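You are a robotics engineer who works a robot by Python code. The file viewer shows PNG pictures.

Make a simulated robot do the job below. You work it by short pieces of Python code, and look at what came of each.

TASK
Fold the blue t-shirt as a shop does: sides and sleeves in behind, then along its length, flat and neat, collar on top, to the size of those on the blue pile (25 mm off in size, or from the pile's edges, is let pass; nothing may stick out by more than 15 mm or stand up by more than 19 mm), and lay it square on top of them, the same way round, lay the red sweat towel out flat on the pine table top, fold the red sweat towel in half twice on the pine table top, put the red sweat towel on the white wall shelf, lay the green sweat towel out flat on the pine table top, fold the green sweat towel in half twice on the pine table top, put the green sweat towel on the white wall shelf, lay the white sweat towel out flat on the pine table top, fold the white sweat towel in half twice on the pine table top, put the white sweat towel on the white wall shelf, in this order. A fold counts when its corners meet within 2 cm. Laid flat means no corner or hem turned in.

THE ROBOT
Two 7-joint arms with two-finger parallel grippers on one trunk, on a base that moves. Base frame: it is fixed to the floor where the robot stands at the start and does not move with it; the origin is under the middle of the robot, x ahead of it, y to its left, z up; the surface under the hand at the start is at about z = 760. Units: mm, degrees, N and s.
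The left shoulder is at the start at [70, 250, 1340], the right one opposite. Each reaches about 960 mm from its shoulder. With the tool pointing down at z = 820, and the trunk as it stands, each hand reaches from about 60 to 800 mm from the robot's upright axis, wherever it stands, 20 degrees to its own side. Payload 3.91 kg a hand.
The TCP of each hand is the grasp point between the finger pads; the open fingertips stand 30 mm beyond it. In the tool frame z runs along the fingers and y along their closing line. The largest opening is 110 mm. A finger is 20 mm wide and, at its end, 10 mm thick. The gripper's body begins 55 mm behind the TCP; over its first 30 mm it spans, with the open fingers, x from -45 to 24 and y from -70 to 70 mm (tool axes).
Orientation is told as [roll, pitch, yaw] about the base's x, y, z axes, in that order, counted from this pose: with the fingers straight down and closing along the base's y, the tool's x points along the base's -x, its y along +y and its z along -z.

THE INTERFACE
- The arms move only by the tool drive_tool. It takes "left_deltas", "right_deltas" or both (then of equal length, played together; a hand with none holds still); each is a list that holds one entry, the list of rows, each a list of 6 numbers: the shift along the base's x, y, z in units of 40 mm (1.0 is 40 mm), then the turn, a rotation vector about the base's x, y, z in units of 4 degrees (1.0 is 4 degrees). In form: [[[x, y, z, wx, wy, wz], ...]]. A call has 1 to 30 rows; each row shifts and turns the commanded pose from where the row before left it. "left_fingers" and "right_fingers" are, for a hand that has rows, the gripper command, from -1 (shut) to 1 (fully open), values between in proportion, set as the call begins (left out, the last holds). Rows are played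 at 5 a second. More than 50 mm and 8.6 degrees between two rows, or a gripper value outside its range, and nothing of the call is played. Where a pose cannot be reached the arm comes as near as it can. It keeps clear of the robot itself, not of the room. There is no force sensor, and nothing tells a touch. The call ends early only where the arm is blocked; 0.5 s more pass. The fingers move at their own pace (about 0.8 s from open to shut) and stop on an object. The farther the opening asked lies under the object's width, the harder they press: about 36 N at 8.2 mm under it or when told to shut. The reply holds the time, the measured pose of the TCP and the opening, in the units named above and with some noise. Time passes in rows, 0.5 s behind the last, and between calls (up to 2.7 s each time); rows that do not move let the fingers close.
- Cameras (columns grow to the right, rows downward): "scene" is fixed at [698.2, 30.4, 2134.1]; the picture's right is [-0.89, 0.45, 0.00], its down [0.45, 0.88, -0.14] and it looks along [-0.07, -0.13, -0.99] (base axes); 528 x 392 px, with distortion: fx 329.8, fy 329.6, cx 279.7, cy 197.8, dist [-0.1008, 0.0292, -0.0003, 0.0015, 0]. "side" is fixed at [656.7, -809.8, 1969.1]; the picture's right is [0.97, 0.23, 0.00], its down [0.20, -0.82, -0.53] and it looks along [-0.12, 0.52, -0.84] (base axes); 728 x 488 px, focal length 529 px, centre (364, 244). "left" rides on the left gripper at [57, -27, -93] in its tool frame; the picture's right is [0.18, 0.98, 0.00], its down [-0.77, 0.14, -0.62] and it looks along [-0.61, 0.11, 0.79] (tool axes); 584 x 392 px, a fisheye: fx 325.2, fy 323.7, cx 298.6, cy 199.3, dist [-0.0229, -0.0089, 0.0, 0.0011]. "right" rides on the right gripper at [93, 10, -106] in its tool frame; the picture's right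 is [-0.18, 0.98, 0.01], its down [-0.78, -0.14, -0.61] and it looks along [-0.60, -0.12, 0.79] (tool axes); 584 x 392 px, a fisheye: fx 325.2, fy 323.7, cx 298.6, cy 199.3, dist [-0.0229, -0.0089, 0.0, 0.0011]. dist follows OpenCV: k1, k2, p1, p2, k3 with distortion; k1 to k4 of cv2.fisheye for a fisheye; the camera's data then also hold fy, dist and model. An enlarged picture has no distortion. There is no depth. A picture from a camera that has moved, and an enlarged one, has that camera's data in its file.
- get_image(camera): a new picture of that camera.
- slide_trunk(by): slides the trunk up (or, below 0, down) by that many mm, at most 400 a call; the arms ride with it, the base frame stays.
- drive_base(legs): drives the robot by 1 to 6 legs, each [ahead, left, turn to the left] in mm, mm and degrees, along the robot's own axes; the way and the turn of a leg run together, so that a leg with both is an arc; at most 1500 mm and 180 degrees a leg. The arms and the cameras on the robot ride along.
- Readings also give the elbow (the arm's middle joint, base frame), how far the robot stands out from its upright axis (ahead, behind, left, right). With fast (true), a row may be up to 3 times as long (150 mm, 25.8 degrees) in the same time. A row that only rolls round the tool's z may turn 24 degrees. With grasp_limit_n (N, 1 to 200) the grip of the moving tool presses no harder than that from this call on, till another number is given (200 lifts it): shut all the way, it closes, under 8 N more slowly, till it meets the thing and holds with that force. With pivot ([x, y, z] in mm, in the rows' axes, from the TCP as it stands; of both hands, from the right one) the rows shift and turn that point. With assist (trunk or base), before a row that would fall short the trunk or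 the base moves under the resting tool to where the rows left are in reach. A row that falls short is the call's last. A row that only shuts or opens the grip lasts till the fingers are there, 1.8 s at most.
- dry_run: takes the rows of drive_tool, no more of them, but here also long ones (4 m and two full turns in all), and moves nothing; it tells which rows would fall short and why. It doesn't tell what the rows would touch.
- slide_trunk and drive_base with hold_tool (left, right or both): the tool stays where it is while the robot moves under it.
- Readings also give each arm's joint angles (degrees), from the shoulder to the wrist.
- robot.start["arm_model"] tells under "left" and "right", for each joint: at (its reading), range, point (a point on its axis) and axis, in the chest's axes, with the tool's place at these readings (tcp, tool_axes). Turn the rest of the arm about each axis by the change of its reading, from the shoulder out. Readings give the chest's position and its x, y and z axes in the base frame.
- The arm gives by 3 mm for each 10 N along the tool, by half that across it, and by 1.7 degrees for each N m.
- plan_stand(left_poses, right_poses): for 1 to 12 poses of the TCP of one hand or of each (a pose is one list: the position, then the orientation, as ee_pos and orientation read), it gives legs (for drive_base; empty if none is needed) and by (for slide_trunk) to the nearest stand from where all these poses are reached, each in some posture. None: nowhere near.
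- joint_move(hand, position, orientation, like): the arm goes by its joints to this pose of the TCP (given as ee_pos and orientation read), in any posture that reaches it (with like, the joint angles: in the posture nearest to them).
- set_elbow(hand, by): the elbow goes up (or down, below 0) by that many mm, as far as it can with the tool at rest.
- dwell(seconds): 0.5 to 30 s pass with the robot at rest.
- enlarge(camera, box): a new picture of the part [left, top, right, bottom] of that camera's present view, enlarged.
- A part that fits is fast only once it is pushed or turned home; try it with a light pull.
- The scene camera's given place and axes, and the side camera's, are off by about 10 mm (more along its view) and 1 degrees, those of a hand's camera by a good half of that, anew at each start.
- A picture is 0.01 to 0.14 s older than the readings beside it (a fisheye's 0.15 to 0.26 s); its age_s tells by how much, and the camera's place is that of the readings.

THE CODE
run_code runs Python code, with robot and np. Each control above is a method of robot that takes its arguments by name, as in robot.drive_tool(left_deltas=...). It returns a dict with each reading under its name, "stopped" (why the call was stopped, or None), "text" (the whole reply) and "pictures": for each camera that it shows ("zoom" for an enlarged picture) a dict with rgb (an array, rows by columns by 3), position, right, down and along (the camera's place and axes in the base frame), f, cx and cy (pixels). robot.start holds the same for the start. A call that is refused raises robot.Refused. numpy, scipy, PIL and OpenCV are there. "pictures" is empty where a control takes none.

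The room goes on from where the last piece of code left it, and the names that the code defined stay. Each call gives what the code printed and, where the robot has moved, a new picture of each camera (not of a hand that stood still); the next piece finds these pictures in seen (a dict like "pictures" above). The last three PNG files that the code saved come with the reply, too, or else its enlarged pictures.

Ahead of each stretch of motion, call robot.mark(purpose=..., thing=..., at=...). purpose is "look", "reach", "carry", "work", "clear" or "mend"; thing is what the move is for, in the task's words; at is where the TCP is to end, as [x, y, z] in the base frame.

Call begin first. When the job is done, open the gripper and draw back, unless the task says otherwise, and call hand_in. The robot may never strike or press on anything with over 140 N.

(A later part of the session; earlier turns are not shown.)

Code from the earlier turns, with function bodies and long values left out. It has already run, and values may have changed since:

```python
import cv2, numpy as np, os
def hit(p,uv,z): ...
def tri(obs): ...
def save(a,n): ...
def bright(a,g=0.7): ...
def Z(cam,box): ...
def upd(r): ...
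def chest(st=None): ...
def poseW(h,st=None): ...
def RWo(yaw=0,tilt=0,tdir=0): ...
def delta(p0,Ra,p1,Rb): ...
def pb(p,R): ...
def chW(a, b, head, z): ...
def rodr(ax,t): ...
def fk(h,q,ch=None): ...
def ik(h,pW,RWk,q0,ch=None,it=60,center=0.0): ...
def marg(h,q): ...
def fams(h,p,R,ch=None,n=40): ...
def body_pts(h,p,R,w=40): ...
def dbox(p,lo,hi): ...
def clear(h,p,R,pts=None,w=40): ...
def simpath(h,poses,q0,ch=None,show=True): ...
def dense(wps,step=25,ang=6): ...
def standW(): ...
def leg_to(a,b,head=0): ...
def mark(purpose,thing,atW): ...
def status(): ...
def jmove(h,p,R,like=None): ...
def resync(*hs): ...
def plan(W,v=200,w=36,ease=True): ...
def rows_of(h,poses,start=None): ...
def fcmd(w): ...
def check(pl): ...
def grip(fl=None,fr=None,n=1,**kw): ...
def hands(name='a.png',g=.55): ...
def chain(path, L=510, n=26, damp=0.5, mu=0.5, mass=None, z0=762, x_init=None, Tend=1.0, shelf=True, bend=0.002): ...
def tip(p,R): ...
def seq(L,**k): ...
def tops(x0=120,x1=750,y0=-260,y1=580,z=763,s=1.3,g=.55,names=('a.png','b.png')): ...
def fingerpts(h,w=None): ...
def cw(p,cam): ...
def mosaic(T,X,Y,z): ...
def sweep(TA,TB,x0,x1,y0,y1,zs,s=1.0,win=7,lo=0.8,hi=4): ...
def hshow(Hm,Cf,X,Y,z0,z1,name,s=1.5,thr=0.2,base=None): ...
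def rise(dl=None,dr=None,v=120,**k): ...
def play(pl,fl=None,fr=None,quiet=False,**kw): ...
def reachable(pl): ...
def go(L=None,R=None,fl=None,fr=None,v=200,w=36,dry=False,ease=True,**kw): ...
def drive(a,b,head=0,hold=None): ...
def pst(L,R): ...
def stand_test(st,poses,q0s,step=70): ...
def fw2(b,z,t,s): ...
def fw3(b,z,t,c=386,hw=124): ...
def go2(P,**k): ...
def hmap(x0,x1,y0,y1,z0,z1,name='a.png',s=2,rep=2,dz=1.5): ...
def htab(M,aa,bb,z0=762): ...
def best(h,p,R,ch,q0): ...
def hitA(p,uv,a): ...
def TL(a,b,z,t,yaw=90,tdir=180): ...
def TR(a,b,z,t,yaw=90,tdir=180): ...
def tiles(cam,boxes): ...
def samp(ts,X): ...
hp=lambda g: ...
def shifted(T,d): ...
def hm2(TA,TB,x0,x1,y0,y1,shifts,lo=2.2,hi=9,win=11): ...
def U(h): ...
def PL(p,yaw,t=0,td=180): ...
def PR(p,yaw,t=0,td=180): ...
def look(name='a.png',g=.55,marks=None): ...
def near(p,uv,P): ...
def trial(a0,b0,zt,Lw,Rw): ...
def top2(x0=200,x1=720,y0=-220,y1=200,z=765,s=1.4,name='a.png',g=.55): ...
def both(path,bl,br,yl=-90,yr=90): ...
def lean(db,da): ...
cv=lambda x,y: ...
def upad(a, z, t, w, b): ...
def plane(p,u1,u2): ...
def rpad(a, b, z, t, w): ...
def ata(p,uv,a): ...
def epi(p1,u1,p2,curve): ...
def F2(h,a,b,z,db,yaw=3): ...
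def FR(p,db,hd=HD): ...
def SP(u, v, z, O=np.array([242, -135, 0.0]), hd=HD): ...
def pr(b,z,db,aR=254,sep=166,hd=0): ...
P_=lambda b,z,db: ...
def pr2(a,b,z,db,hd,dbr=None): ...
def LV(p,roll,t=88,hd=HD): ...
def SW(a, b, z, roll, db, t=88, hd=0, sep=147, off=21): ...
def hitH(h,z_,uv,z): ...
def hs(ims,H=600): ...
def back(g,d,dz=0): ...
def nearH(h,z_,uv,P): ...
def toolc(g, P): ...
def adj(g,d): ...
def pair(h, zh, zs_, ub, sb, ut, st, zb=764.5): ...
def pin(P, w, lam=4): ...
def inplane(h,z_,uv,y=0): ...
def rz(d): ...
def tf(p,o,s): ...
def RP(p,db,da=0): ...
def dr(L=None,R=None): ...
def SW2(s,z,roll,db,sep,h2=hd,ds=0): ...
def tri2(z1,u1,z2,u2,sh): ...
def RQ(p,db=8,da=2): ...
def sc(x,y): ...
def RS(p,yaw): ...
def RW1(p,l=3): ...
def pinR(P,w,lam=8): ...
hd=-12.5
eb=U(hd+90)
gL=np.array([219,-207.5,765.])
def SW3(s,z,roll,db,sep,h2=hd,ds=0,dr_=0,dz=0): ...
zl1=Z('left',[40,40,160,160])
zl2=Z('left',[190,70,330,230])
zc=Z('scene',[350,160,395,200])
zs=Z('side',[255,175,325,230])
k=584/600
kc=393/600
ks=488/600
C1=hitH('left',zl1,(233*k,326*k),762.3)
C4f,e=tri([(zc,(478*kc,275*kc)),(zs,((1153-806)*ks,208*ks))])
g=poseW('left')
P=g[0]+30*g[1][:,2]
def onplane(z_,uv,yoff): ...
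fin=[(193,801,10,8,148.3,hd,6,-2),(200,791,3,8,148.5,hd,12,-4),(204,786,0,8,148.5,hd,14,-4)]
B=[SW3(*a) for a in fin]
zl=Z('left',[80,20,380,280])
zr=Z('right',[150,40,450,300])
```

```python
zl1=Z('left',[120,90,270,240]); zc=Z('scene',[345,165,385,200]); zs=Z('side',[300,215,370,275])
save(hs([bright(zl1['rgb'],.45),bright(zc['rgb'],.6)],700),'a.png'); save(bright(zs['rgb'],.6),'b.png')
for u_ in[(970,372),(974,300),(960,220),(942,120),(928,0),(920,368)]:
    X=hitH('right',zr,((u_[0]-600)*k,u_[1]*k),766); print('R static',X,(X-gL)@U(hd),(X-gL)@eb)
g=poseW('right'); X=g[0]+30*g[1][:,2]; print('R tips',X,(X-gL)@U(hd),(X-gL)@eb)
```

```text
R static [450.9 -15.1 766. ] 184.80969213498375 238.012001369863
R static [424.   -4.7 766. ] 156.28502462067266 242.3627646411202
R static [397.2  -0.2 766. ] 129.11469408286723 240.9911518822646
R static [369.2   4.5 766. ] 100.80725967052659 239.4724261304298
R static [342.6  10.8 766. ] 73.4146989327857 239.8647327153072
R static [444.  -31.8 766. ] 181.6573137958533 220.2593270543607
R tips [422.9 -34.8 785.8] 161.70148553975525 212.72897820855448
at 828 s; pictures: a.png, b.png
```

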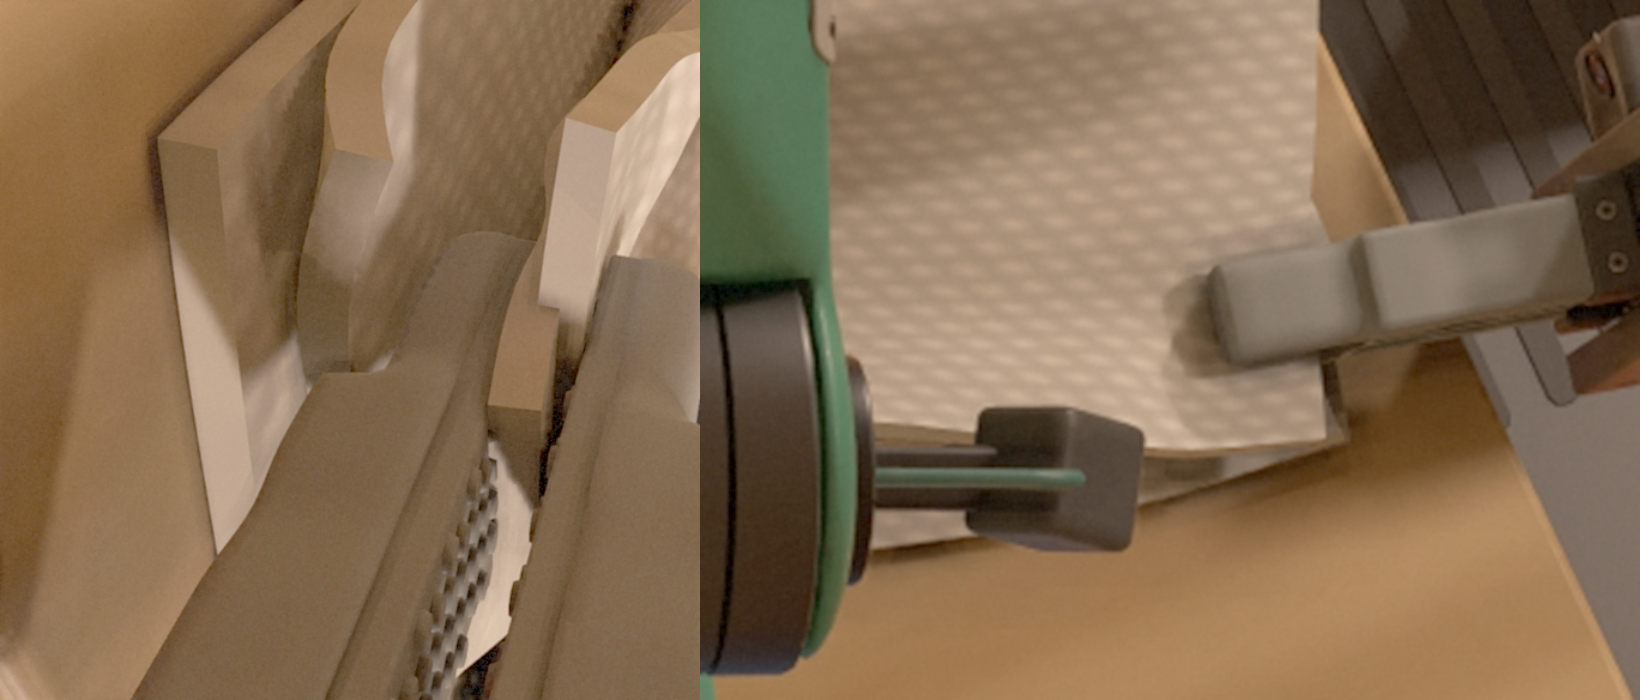

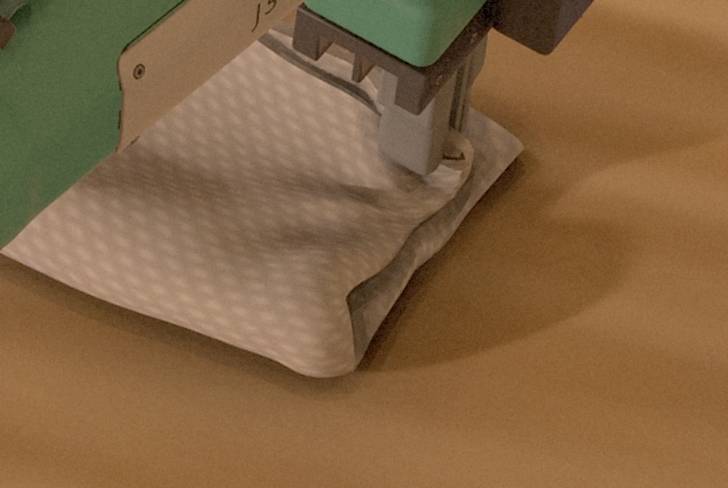

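```python
k7=584/700; kc=zc['rgb'].shape[0]/700
uh={'C1':(188,143),'C2':(362,155),'C3':(516,407),'C4':(590,125)}
us={'C1':(1349-700,441),'C2':(1338-700,432),'C4':(1325-700,438)}
H1=hit(zl1,np.array(uh['C1'])*k7,762.3); S1=hit(zc,np.array(us['C1'])*kc,762.3); print(H1,S1,hitH('left',zl1,np.array(uh['C1'])*k7,762.3))
def rel(X): return np.round([X@U(hd),X@eb,X[2]],1)
for sh in([6,-7.4,0],[5,-5,0]):
  for n in('C1','C2','C4'):
    X,e=tri2(zc,np.array(us[n])*kc,zl1,np.array(uh[n])*k7,np.array(sh,float)); print(n,X,e,rel(X-gL))
g=poseW('left'); P=g[0]+30*g[1][:,2]; print('tips',rel(P-gL))
```

```text
[257.8  21.  762.3] [249.7  23.6 762.3] [256.5  19.7 762.3]
C1 [257.3  18.3 762.4] [-1.3  6.6] [-11.5 228.7  -2.6]
C2 [262.3  16.2 773.4] [-1.5  6.8] [ -6.1 227.8   8.4]
C4 [270.7  17.1 789.7] [-1.4  7. ] [  1.9 230.5  24.7]
C1 [256.1  20.1 763.1] [-1.   4.8] [-13.  230.2  -1.9]
C2 [261.1  18.  773.9] [-1.1  5. ] [ -7.8 229.3   8.9]
C4 [269.3  18.9 789.9] [-1.   5.1] [  0.1 231.9  24.9]
tips [ 14.7 204.4  24.2]
at 828 s; pictures: none, as the robot has not moved
```

```python
P0=gL+eb*204+U(hd)*14; P0[2]=786
mark('clear','white sweat towel',LV(P0+eb*48+[0,0,8],0,87,hd)[0])
play({'left':[LV(P0+[0,0,3.5],0,87,hd),LV(P0+[0,0,6.5],0,87,hd)]},fl=18)
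go(L=[LV(P0+eb*22+U(hd)*3+[0,0,7],0,87,hd),LV(P0+eb*48+U(hd)*5+[0,0,8],0,87,hd)],v=45)
zl1=Z('left',[120,110,330,300]); zc=Z('scene',[345,165,385,200])
save(hs([bright(zl1['rgb'],.45),bright(zc['rgb'],.6)],700),'a.png')
```

```text
left [248.3  -4.8 797.7] dev [ 0.7  0.  -0.1] 0.2deg w 17.9 q [  15.   33. -107.   91.  -82.  -87.   34.] elb [ 113.  325. 1034.]
t 828.8 chest z 1367.8
left [263.4  41.4 799.1] dev [ 0.6  0.5 -0.2] 0.1deg w 17.9 q [  17.   38. -108.   93.  -82.  -86.   38.] elb [ 120.  356. 1056.]
t 830.6 chest z 1367.6
at 831 s; pictures: scene, left, side, a.png
```

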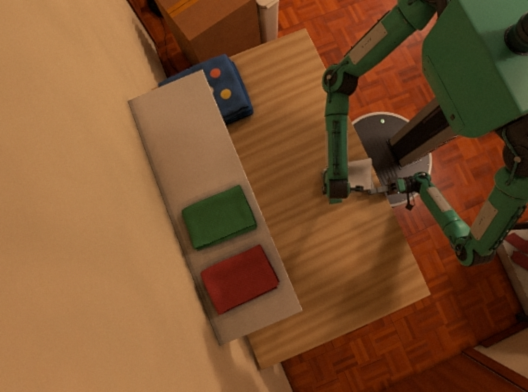

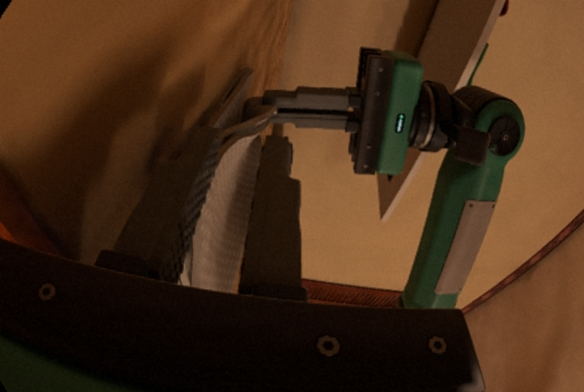

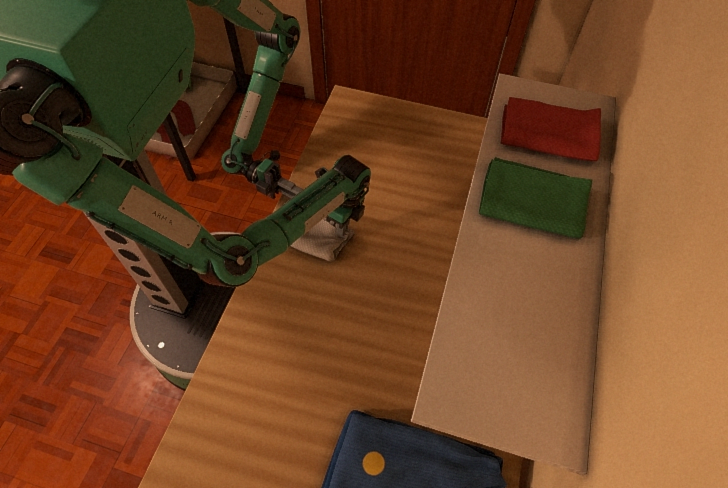

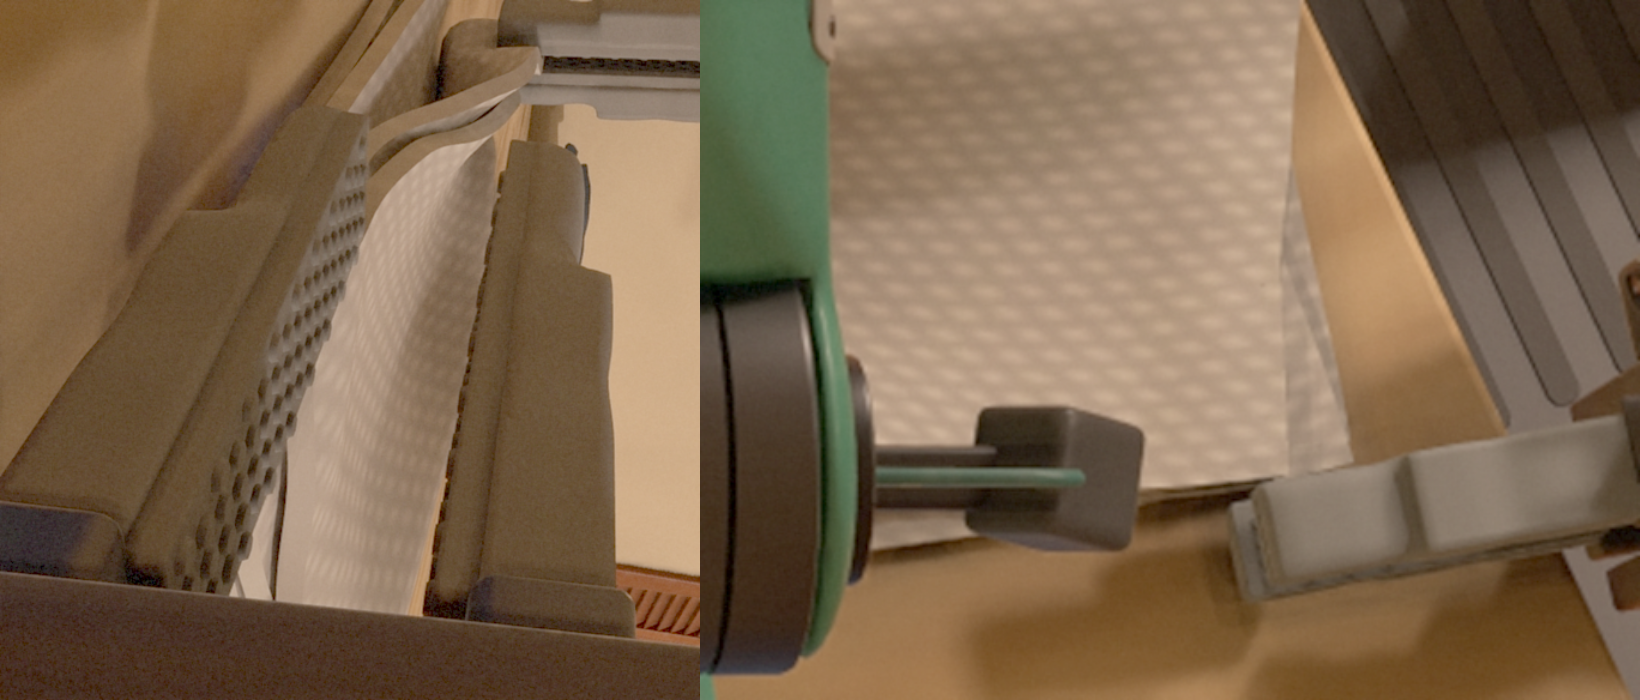

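```python
def relF(X): return rel(np.array(X)+[6,-6,0]-gL)
print('C4',relF(hit(zc,np.array([1288-700,474])*kc,779)),'C3',relF(hit(zc,np.array([1353-700,462])*kc,774.5)),'C1 before',relF(S1))
zr=Z('right',[150,0,450,280]); zl1=Z('left',[150,30,350,200])
save(hs([bright(zl1['rgb'],.5),bright(zr['rgb'],.55)],600),'a.png')
top2(160,480,-200,80,z=772,s=2.4,name='b.png')
```

```text
C4 [  6.5 234.2  14. ] C3 [ -8.9 233.6   9.5] C1 before [-12.9 227.7  -2.7]
at 831 s; pictures: a.png, b.png
```

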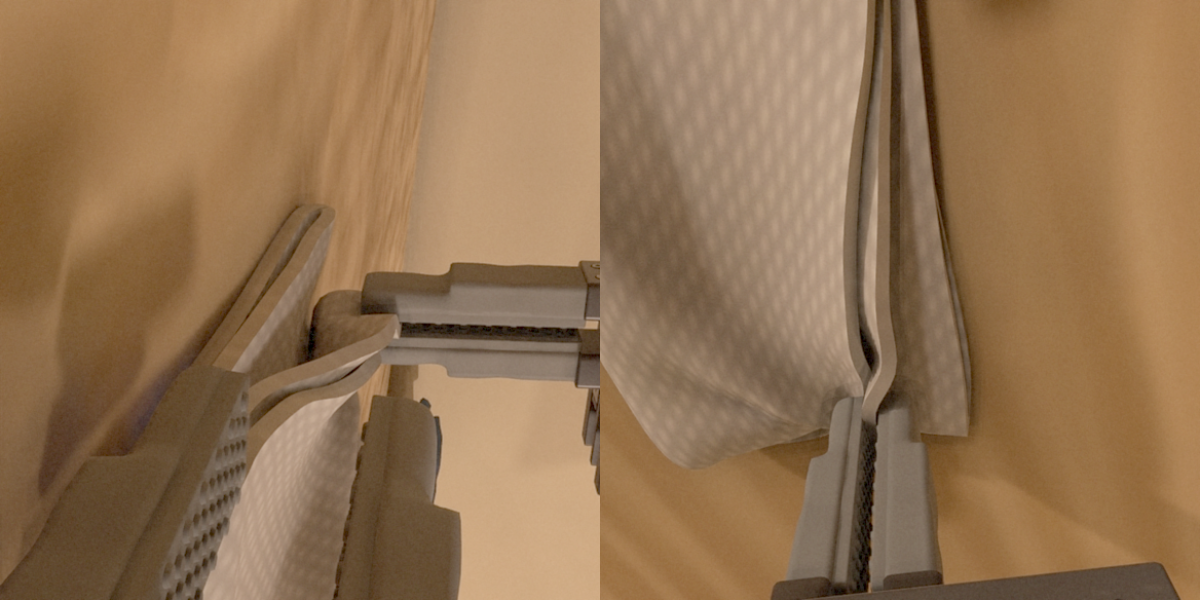

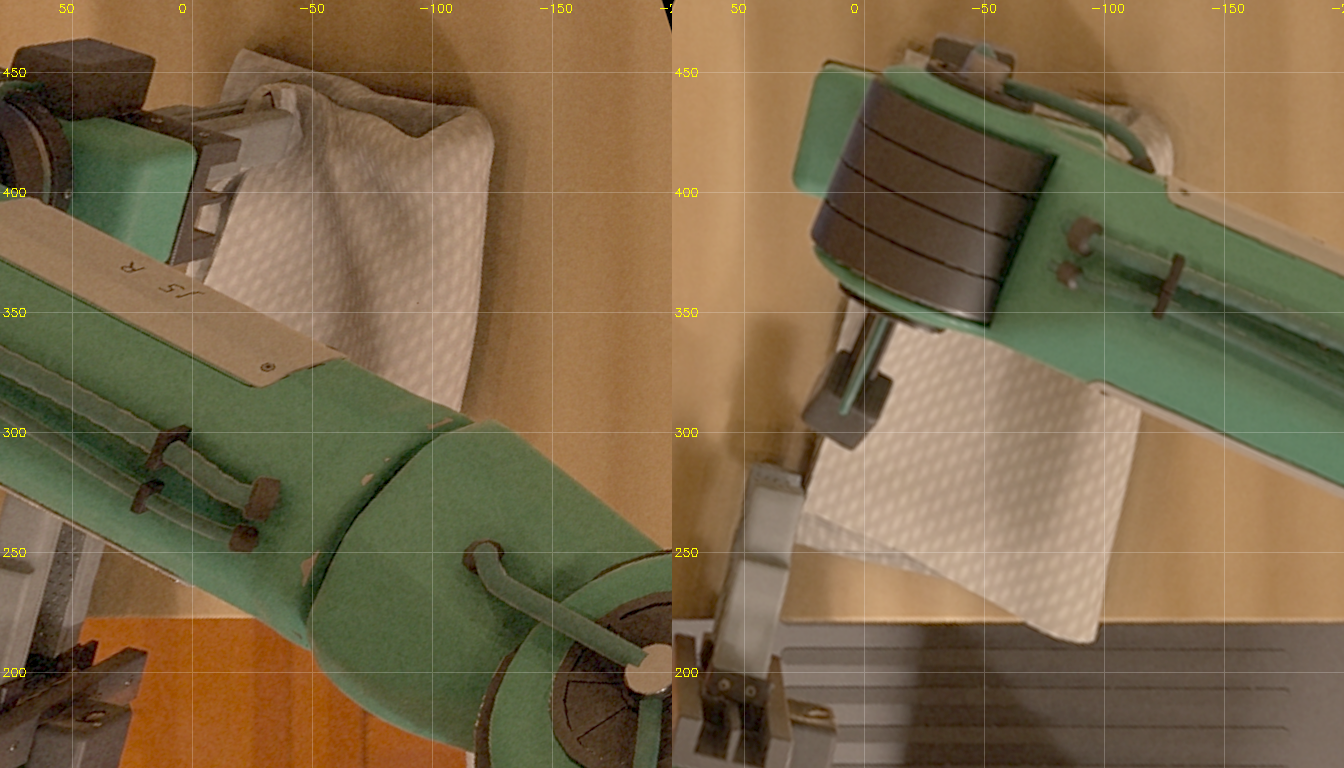

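```python
gR=SW3(204,786,0,8,148.5,hd,3,-4,1)[1]
mark('work','white sweat towel',gR[0])
go(R=[gR],v=25)
zc=Z('scene',[345,165,385,200]); zr=Z('right',[150,0,450,280])
save(hs([bright(zc['rgb'],.6),bright(zr['rgb'],.55)],700),'a.png')
top2(160,480,-200,80,z=772,s=2.4,name='b.png')
```

```text
right [415.7 -28.6 816.7] dev [-0.   1.1  1.1] 0.5deg w 3.7 q [ 42.  -2. -80.  70.  44. -90.  83.] elb [ 297. -346. 1071.]
t 831.7 chest z 1367.3
at 832 s; pictures: scene, right, side, a.png, b.png
```

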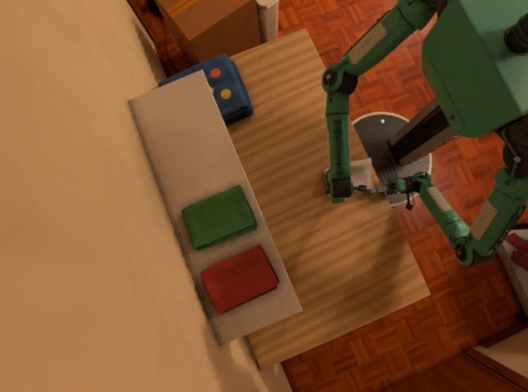

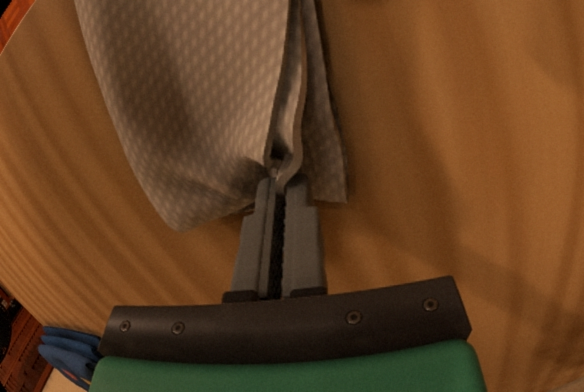

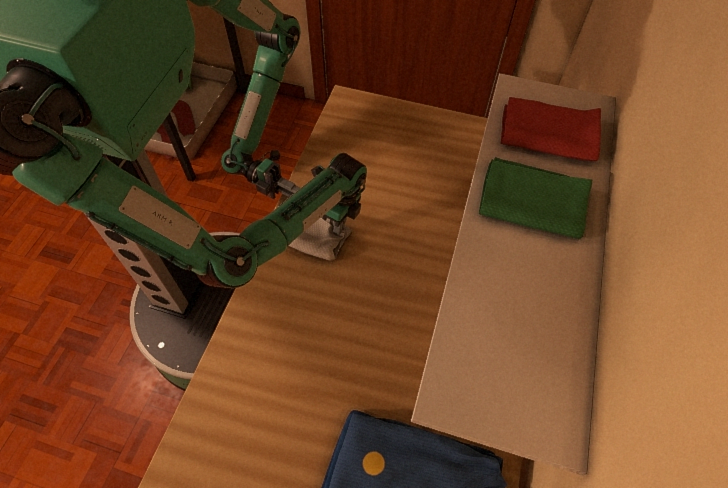

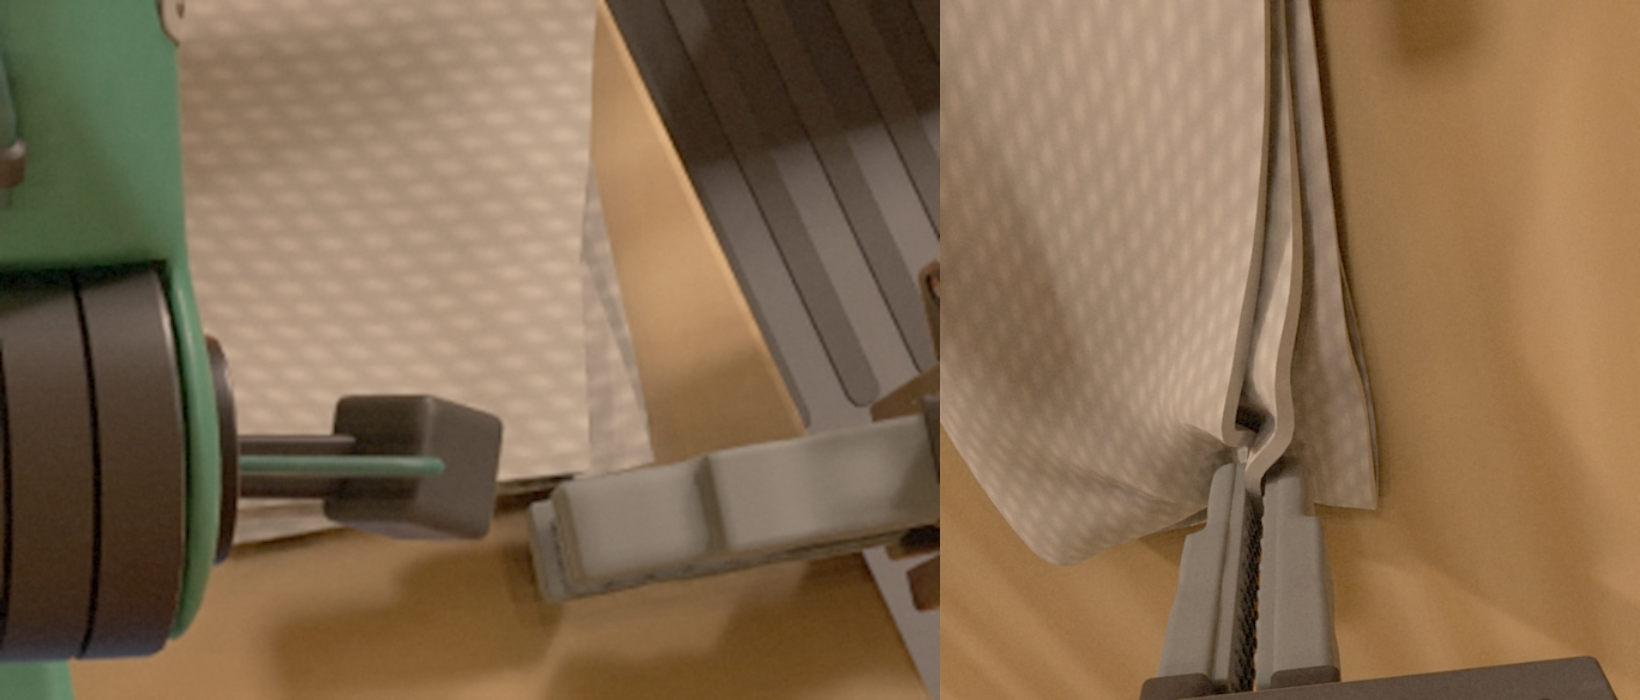

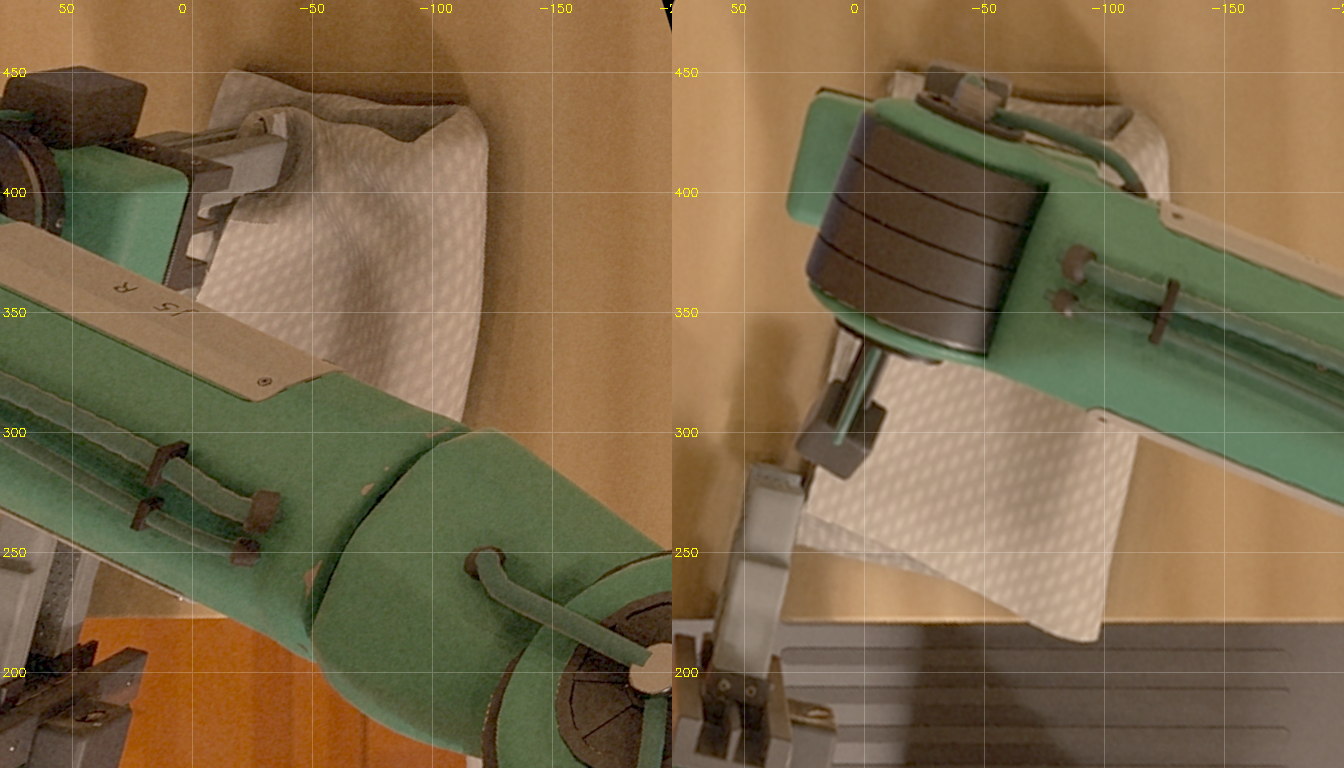

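```python
gR=SW3(204,786,0,8,148.5,hd,14,-4,0)[1]
mark('mend','white sweat towel',gR[0])
go(R=[gR],v=25)
up=lambda g,d:(g[0]+np.array(d,float),g[1])
mark('clear','white sweat towel',gR[0]+[0,-10,50])
play({'right':[up(gR,[0,0,1]),up(gR,[0,0,4]),up(gR,[0,0,12]),up(gR,[0,0,28])]},fr=24)
zr=Z('right',[150,0,450,280]); zs=Z('side',[300,215,370,275])
save(hs([bright(zs['rgb'],.6),bright(zr['rgb'],.55)],600),'a.png')
top2(160,480,-200,80,z=772,s=2.4,name='b.png')
```

```text
right [425.8 -30.8 815.9] dev [-0.7  1.3  1.3] 0.4deg w 3.7 q [ 42.  -2. -80.  68.  44. -90.  82.] elb [ 299. -345. 1074.]
t 832.9 chest z 1367.2
right [426.2 -30.5 842.5] dev [-0.2  1.6 -0.1] 0.4deg w 23.7 q [ 43.  -1. -78.  72.  45. -93.  83.] elb [ 305. -351. 1078.]
t 834.1 chest z 1367.2
at 834 s; pictures: scene, right, side, a.png, b.png
```

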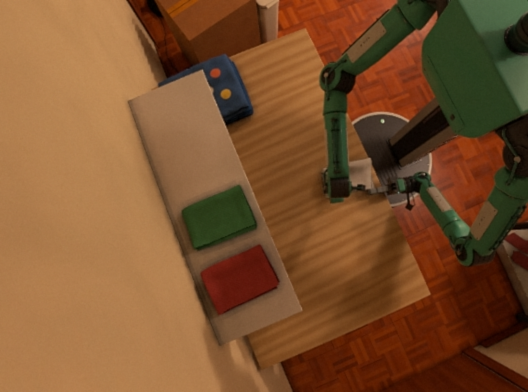

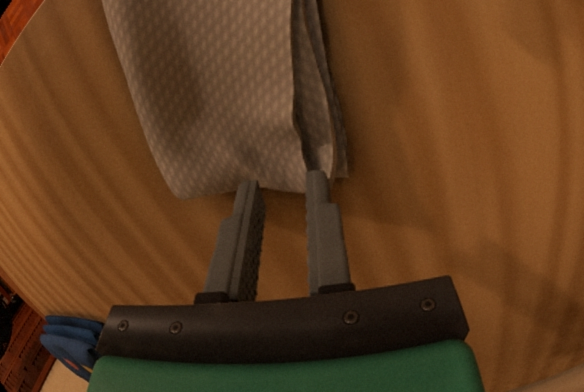

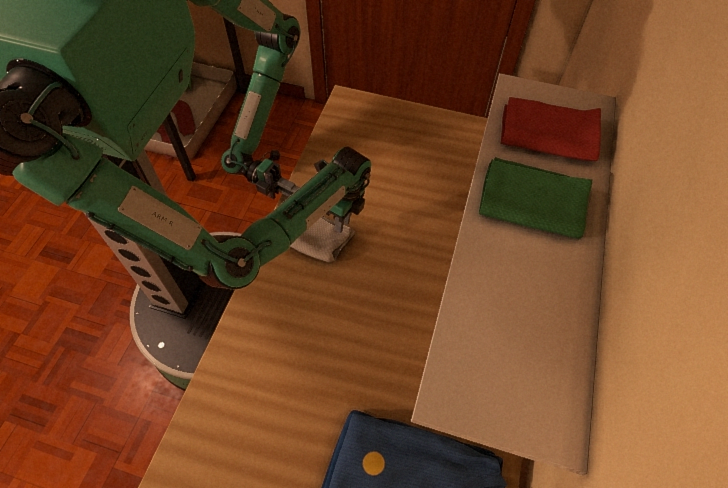

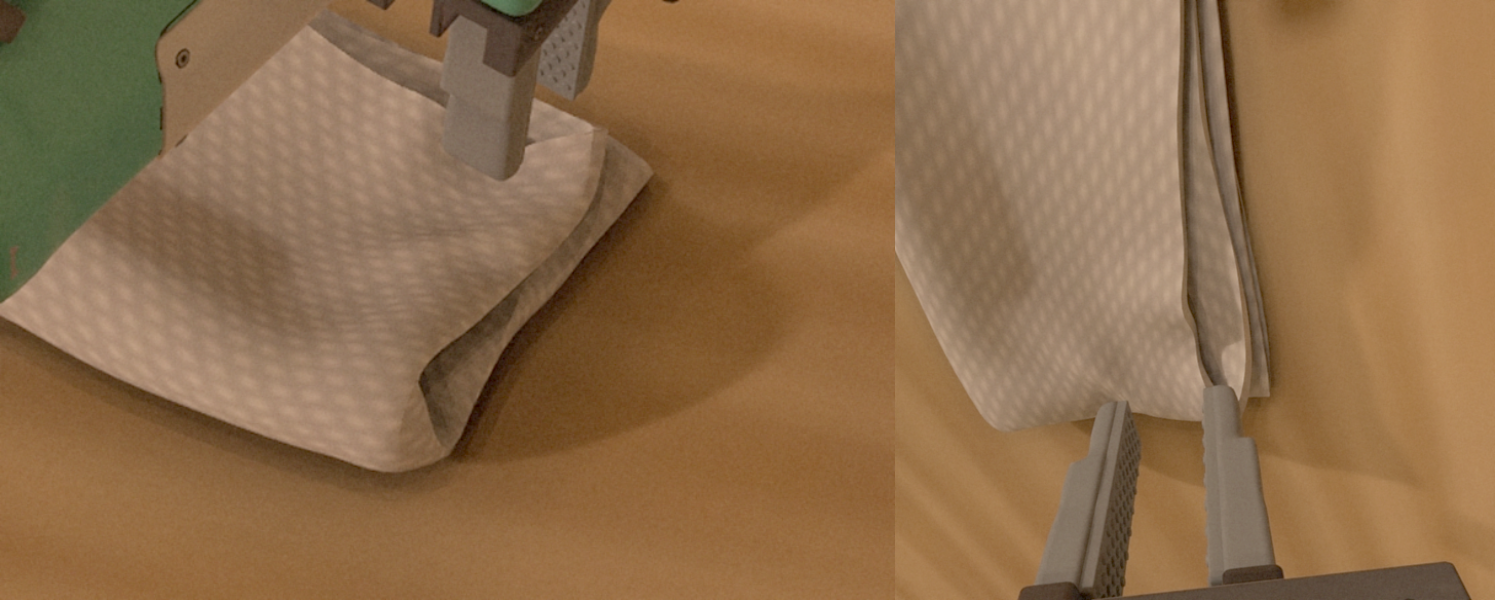

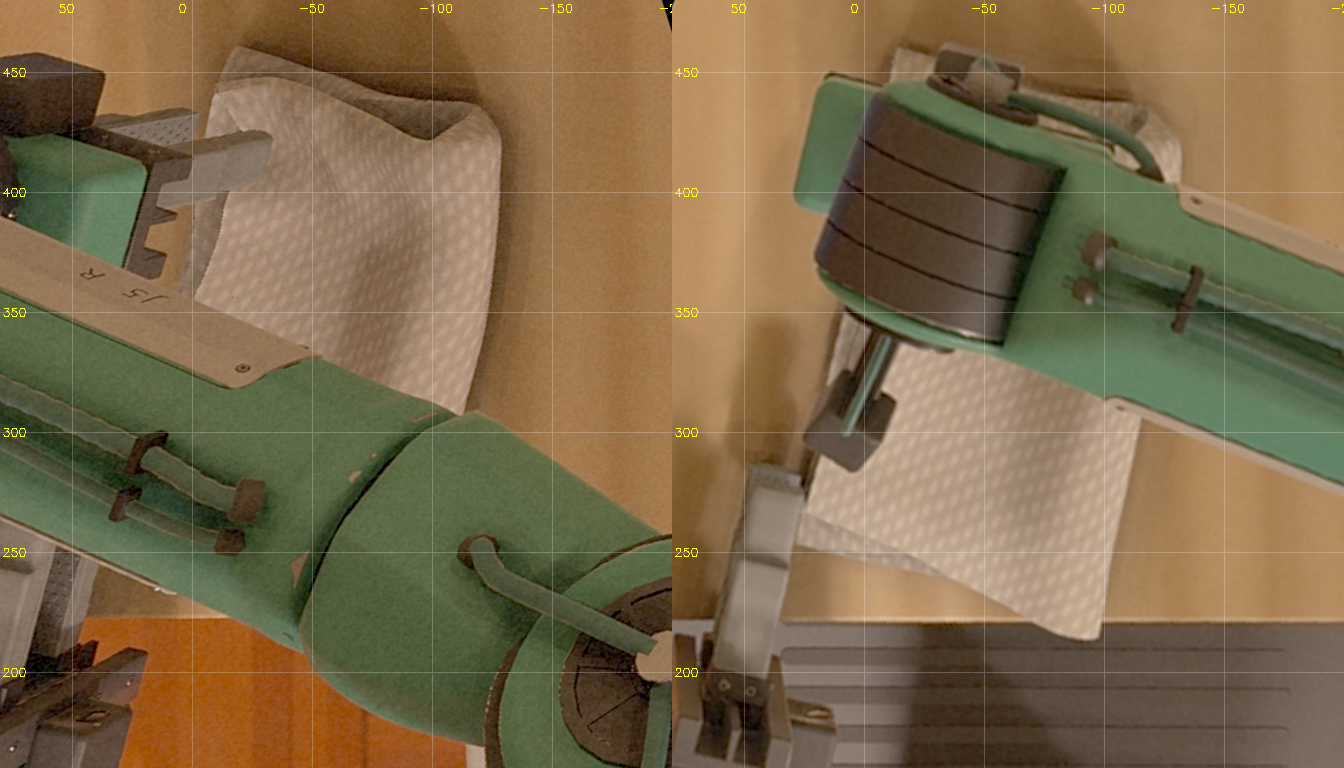

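```python
P0=gL+eb*204+U(hd)*14; P0[2]=786
Lw=[LV(P0+eb*46-U(hd)*35+[0,0,14],0,85,hd),LV(P0+eb*12-U(hd)*85+[0,0,22],0,78,hd)]
Rw=[PR([415,-90,850],hd,5,hd+60),PR([390,-200,870],hd,3,hd-40)]
print(dr(Lw,Rw), Lw[-1][0]+30*Lw[-1][1][:,2])
mark('clear','white sweat towel',Lw[-1][0])
go(L=Lw,R=Rw,v=150)
zl=Z('left',[120,20,400,280]); zs=Z('side',[270,185,365,270])
save(hs([bright(zs['rgb'],.6),bright(zl['rgb'],.5)],600),'a.png')
top2(160,480,-200,80,z=772,s=2.4,name='b.png')
```

```text
(6, 'every row is in reach') [196.4  18.7 811.7]
left [168.1  24.9 817.9] dev [ 0.3 -0.2 -0. ] 0.2deg w 17.9 q [  10.   40. -111.  102.  -81.  -89.   29.] elb [  80.  364. 1054.]
right [ 390.8 -200.2  899.7] dev [-0.1  1.1  0.7] 0.3deg w 23.7 q [ 38.  28. -72. 107.  47. -91.  83.] elb [ 257. -552. 1088.]
t 836.2 chest z 1368.0
at 836 s; pictures: scene, right, left, side, a.png, b.png
```

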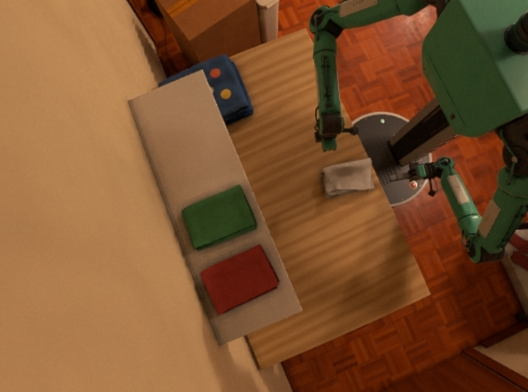

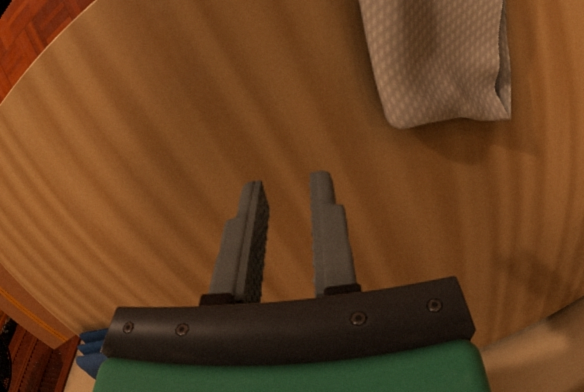

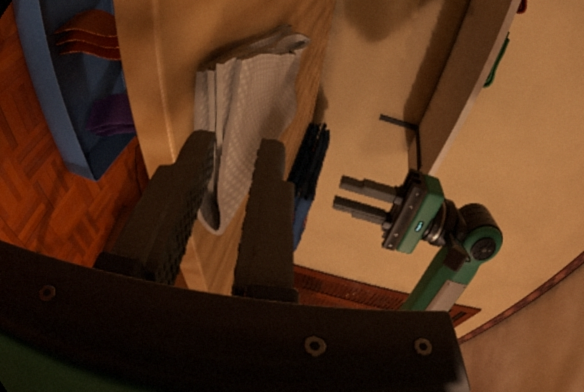

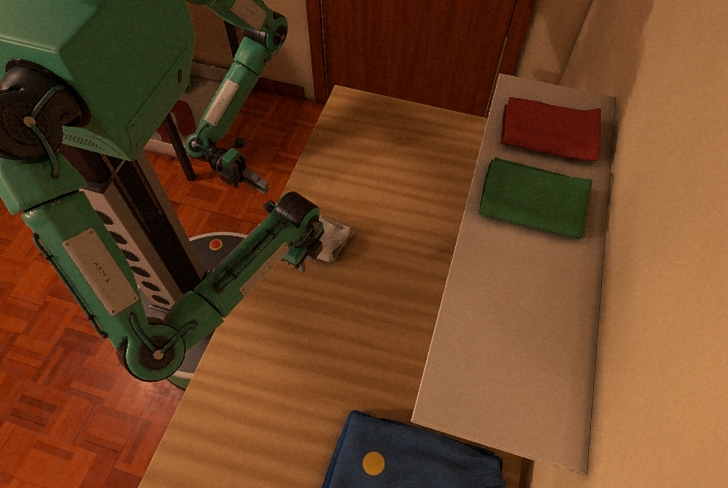

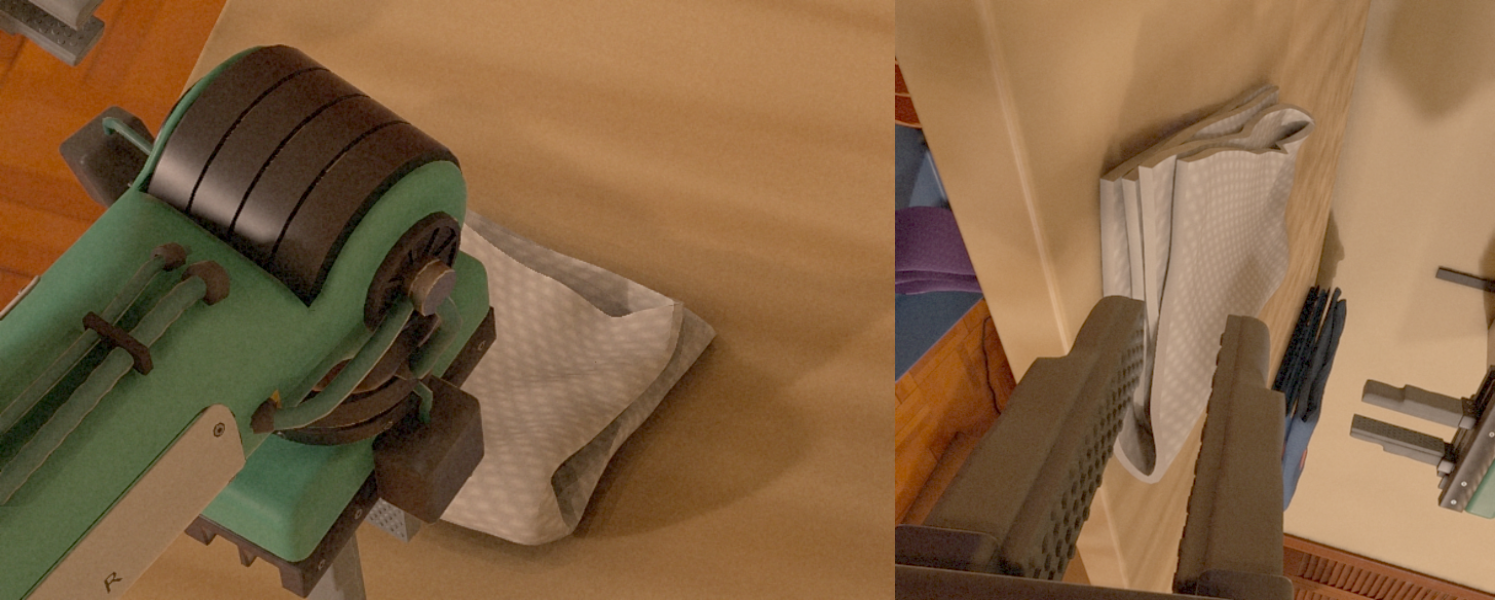

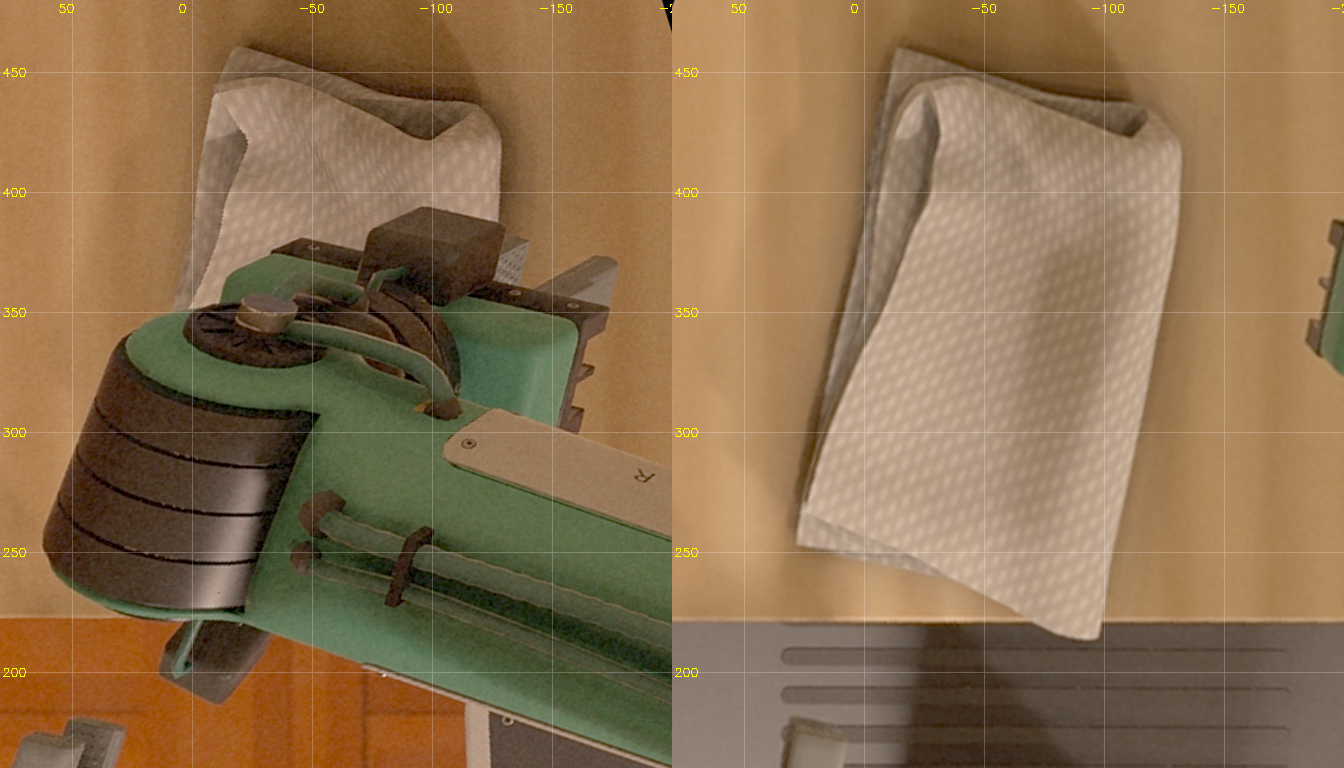

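```python
zl1=Z('left',[180,35,260,115]); zc=Z('scene',[355,175,385,200])
save(hs([bright(zl1['rgb'],.5),bright(zc['rgb'],.6)],700),'a.png')
zl2=Z('left',[255,15,325,85]); zc2=Z('scene',[312,168,352,202]); zs2=Z('side',[325,215,365,250])
save(hs([bright(zl2['rgb'],.5),bright(zc2['rgb'],.6),bright(zs2['rgb'],.6)],480),'b.png')
print([z['rgb'].shape for z in(zl1,zc,zl2,zc2,zs2)])
```

```text
[(584, 584, 3), (393, 528, 3), (584, 584, 3), (393, 528, 3), (488, 728, 3)]
at 836 s; pictures: a.png, b.png
```

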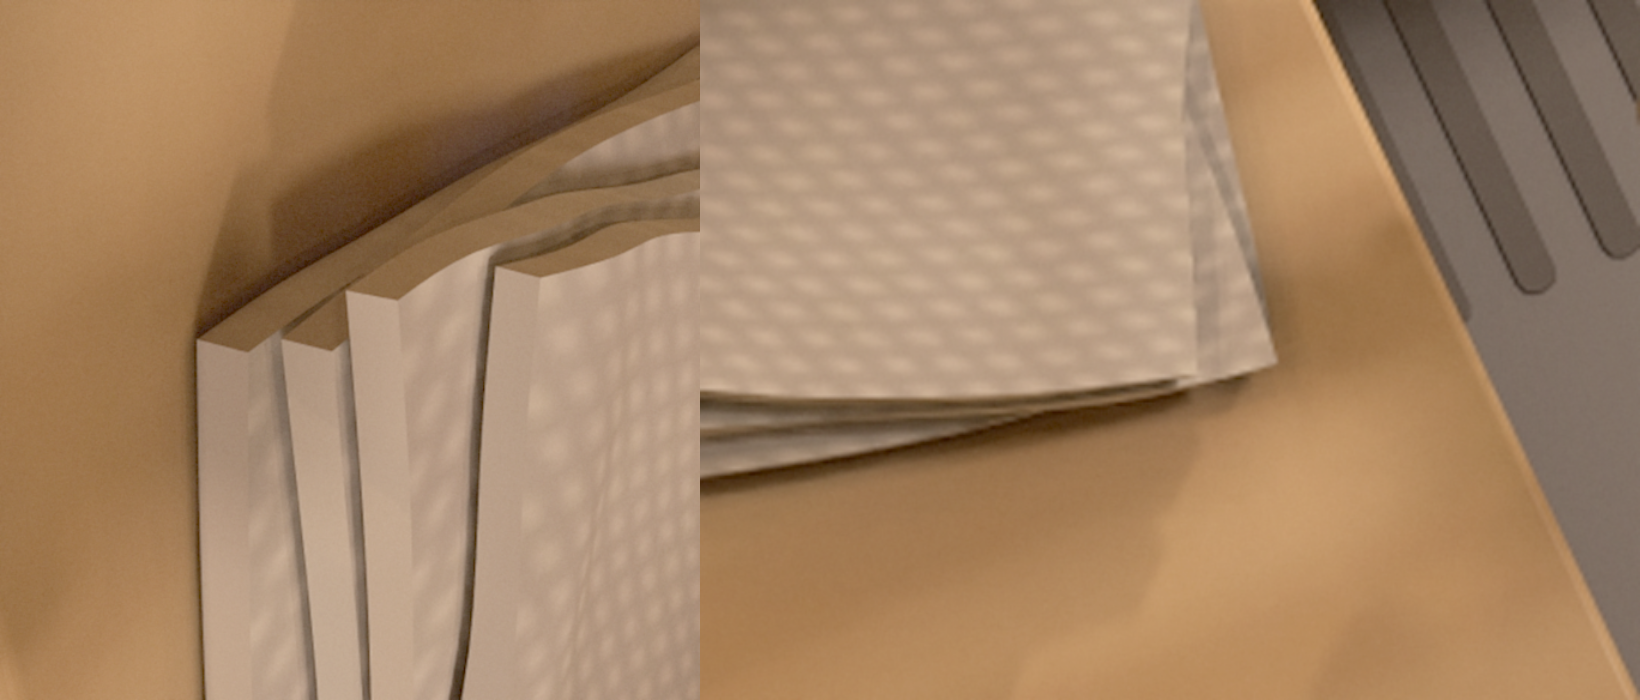

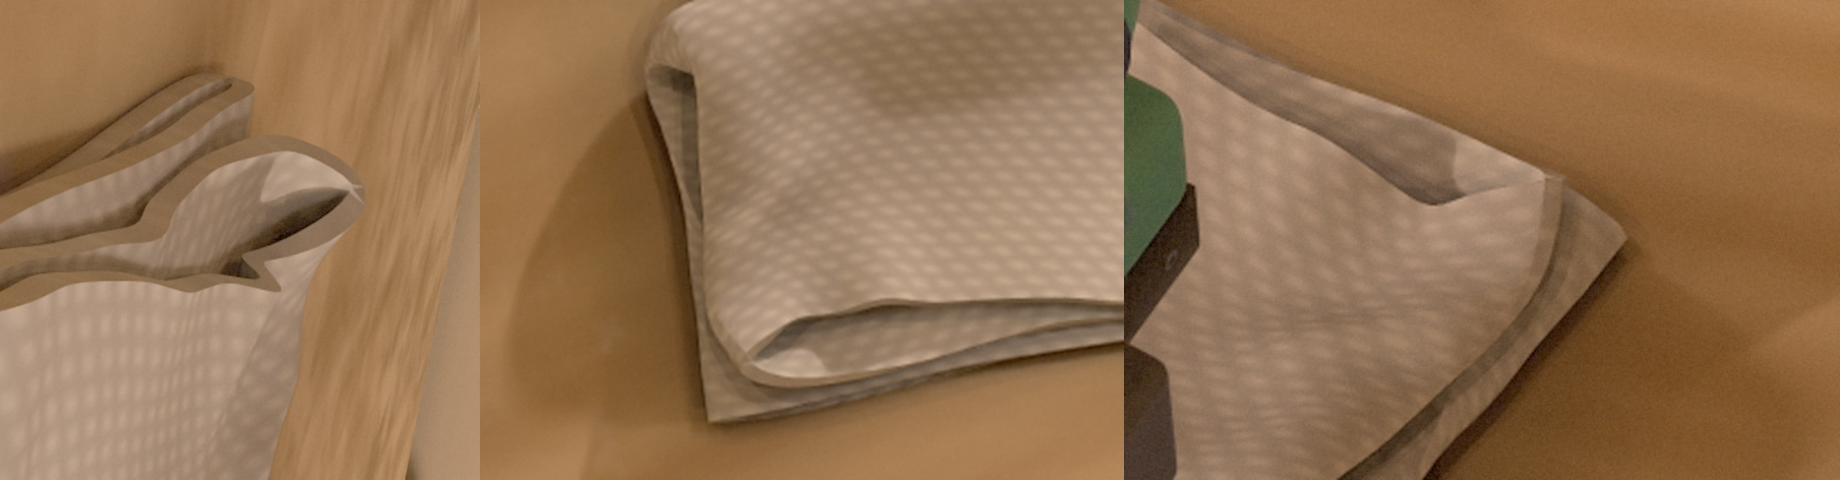

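```python
k7=584/700; kc=393/700
uh={'C1':(222,346),'C2':(307,345),'C3':(373,295),'C4':(518,271)}
H1=hit(zl1,np.array(uh['C1'])*k7,762.3); print('C1 hand',H1,rel(H1-gL),hitH('left',zl1,np.array(uh['C1'])*k7,762.3))
for z in(767,768,769): print('C2',z,rel(hit(zl1,np.array(uh['C2'])*k7,z)-gL))
for sh in([6,-7.4,0],[6,-4,0],[8,-4,0]):
  for n,u_ in(('C3',(1275-700,364)),('C4',(1196-700,375))):
    X,e=tri2(zc,np.array(u_)*kc,zl1,np.array(uh[n])*k7,np.array(sh,float)); print(sh,n,X,e,rel(X-gL))
k4=393/480; k5=488/480
S,e=tri([(zc2,((711-480)*k4,420*k4)),(zs2,((1623-1124)*k5,236*k5))]); print('static end',S,e)
T,e=tri([(zc2,((750-480)*k4,360*k4)),(zs2,((1552-1124)*k5,178*k5))]); print('top end',T,e,rel(T-S))
```

```text
C1 hand [257.   20.2 762.3] [-12.2 230.5  -2.7] [254.5  17.5 762.3]
C2 767 [ -6.8 230.5   2. ]
C2 768 [ -9.  231.2   3. ]
C2 769 [-11.2 231.9   4. ]
[6, -7.4, 0] C3 [261.3  22.8 773.5] [-0.3  6.9] [ -8.5 234.    8.5]
[6, -7.4, 0] C4 [276.5  19.7 779.8] [-0.2  7.2] [  7.  234.2  14.8]
[6, -4, 0] C3 [260.7  24.9 773.8] [-0.1  1.9] [ -9.6 235.9   8.8]
[6, -4, 0] C4 [275.9  21.7 780. ] [-0.1  2.2] [  5.9 236.1  15. ]
[8, -4, 0] C3 [262.3  24.5 773.1] [-0.   0.6] [ -7.9 235.8   8.1]
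[8, -4, 0] C4 [277.5  21.3 779.4] [-0.   0.8] [  7.6 236.   14.4]
static end [458.6 -14.4 764.8] [array([-0.7,  0.3]), array([-1.4, -0.4])]
top end [446.9 -23.9 794.3] [array([-2.3,  1.1]), array([-4.5, -1.5])] [ -9.4 -11.8  29.4]
at 836 s; pictures: none, as the robot has not moved
```

```python
u=U(-20); Pp=np.array([288.5,4.,777.5])
Lw=[PL([225,14,832],-106,50,164),pin(Pp+[-6,2,45],22,15),pin(Pp+[0,0,24],22,5)]
print(dr(Lw))
mark('mend','white sweat towel',pin(Pp,22,5)[0])
go(L=Lw,fl=22,v=150,w=42)
zl=Z('left',[160,40,340,220]); zc=Z('scene',[345,165,385,200])
save(hs([bright(zl['rgb'],.5),bright(zc['rgb'],.6)],700),'a.png')
```

```text
(10, 'every row is in reach')
left [276.9   9.  833.8] dev [ 1.2  0.3 -0.3] 0.4deg w 21.9 q [ 42.  41. -99. 119.  31. -74. -20.] elb [ 236.  368. 1130.]
t 839.4 chest z 1367.8
at 839 s; pictures: scene, left, side, a.png
```

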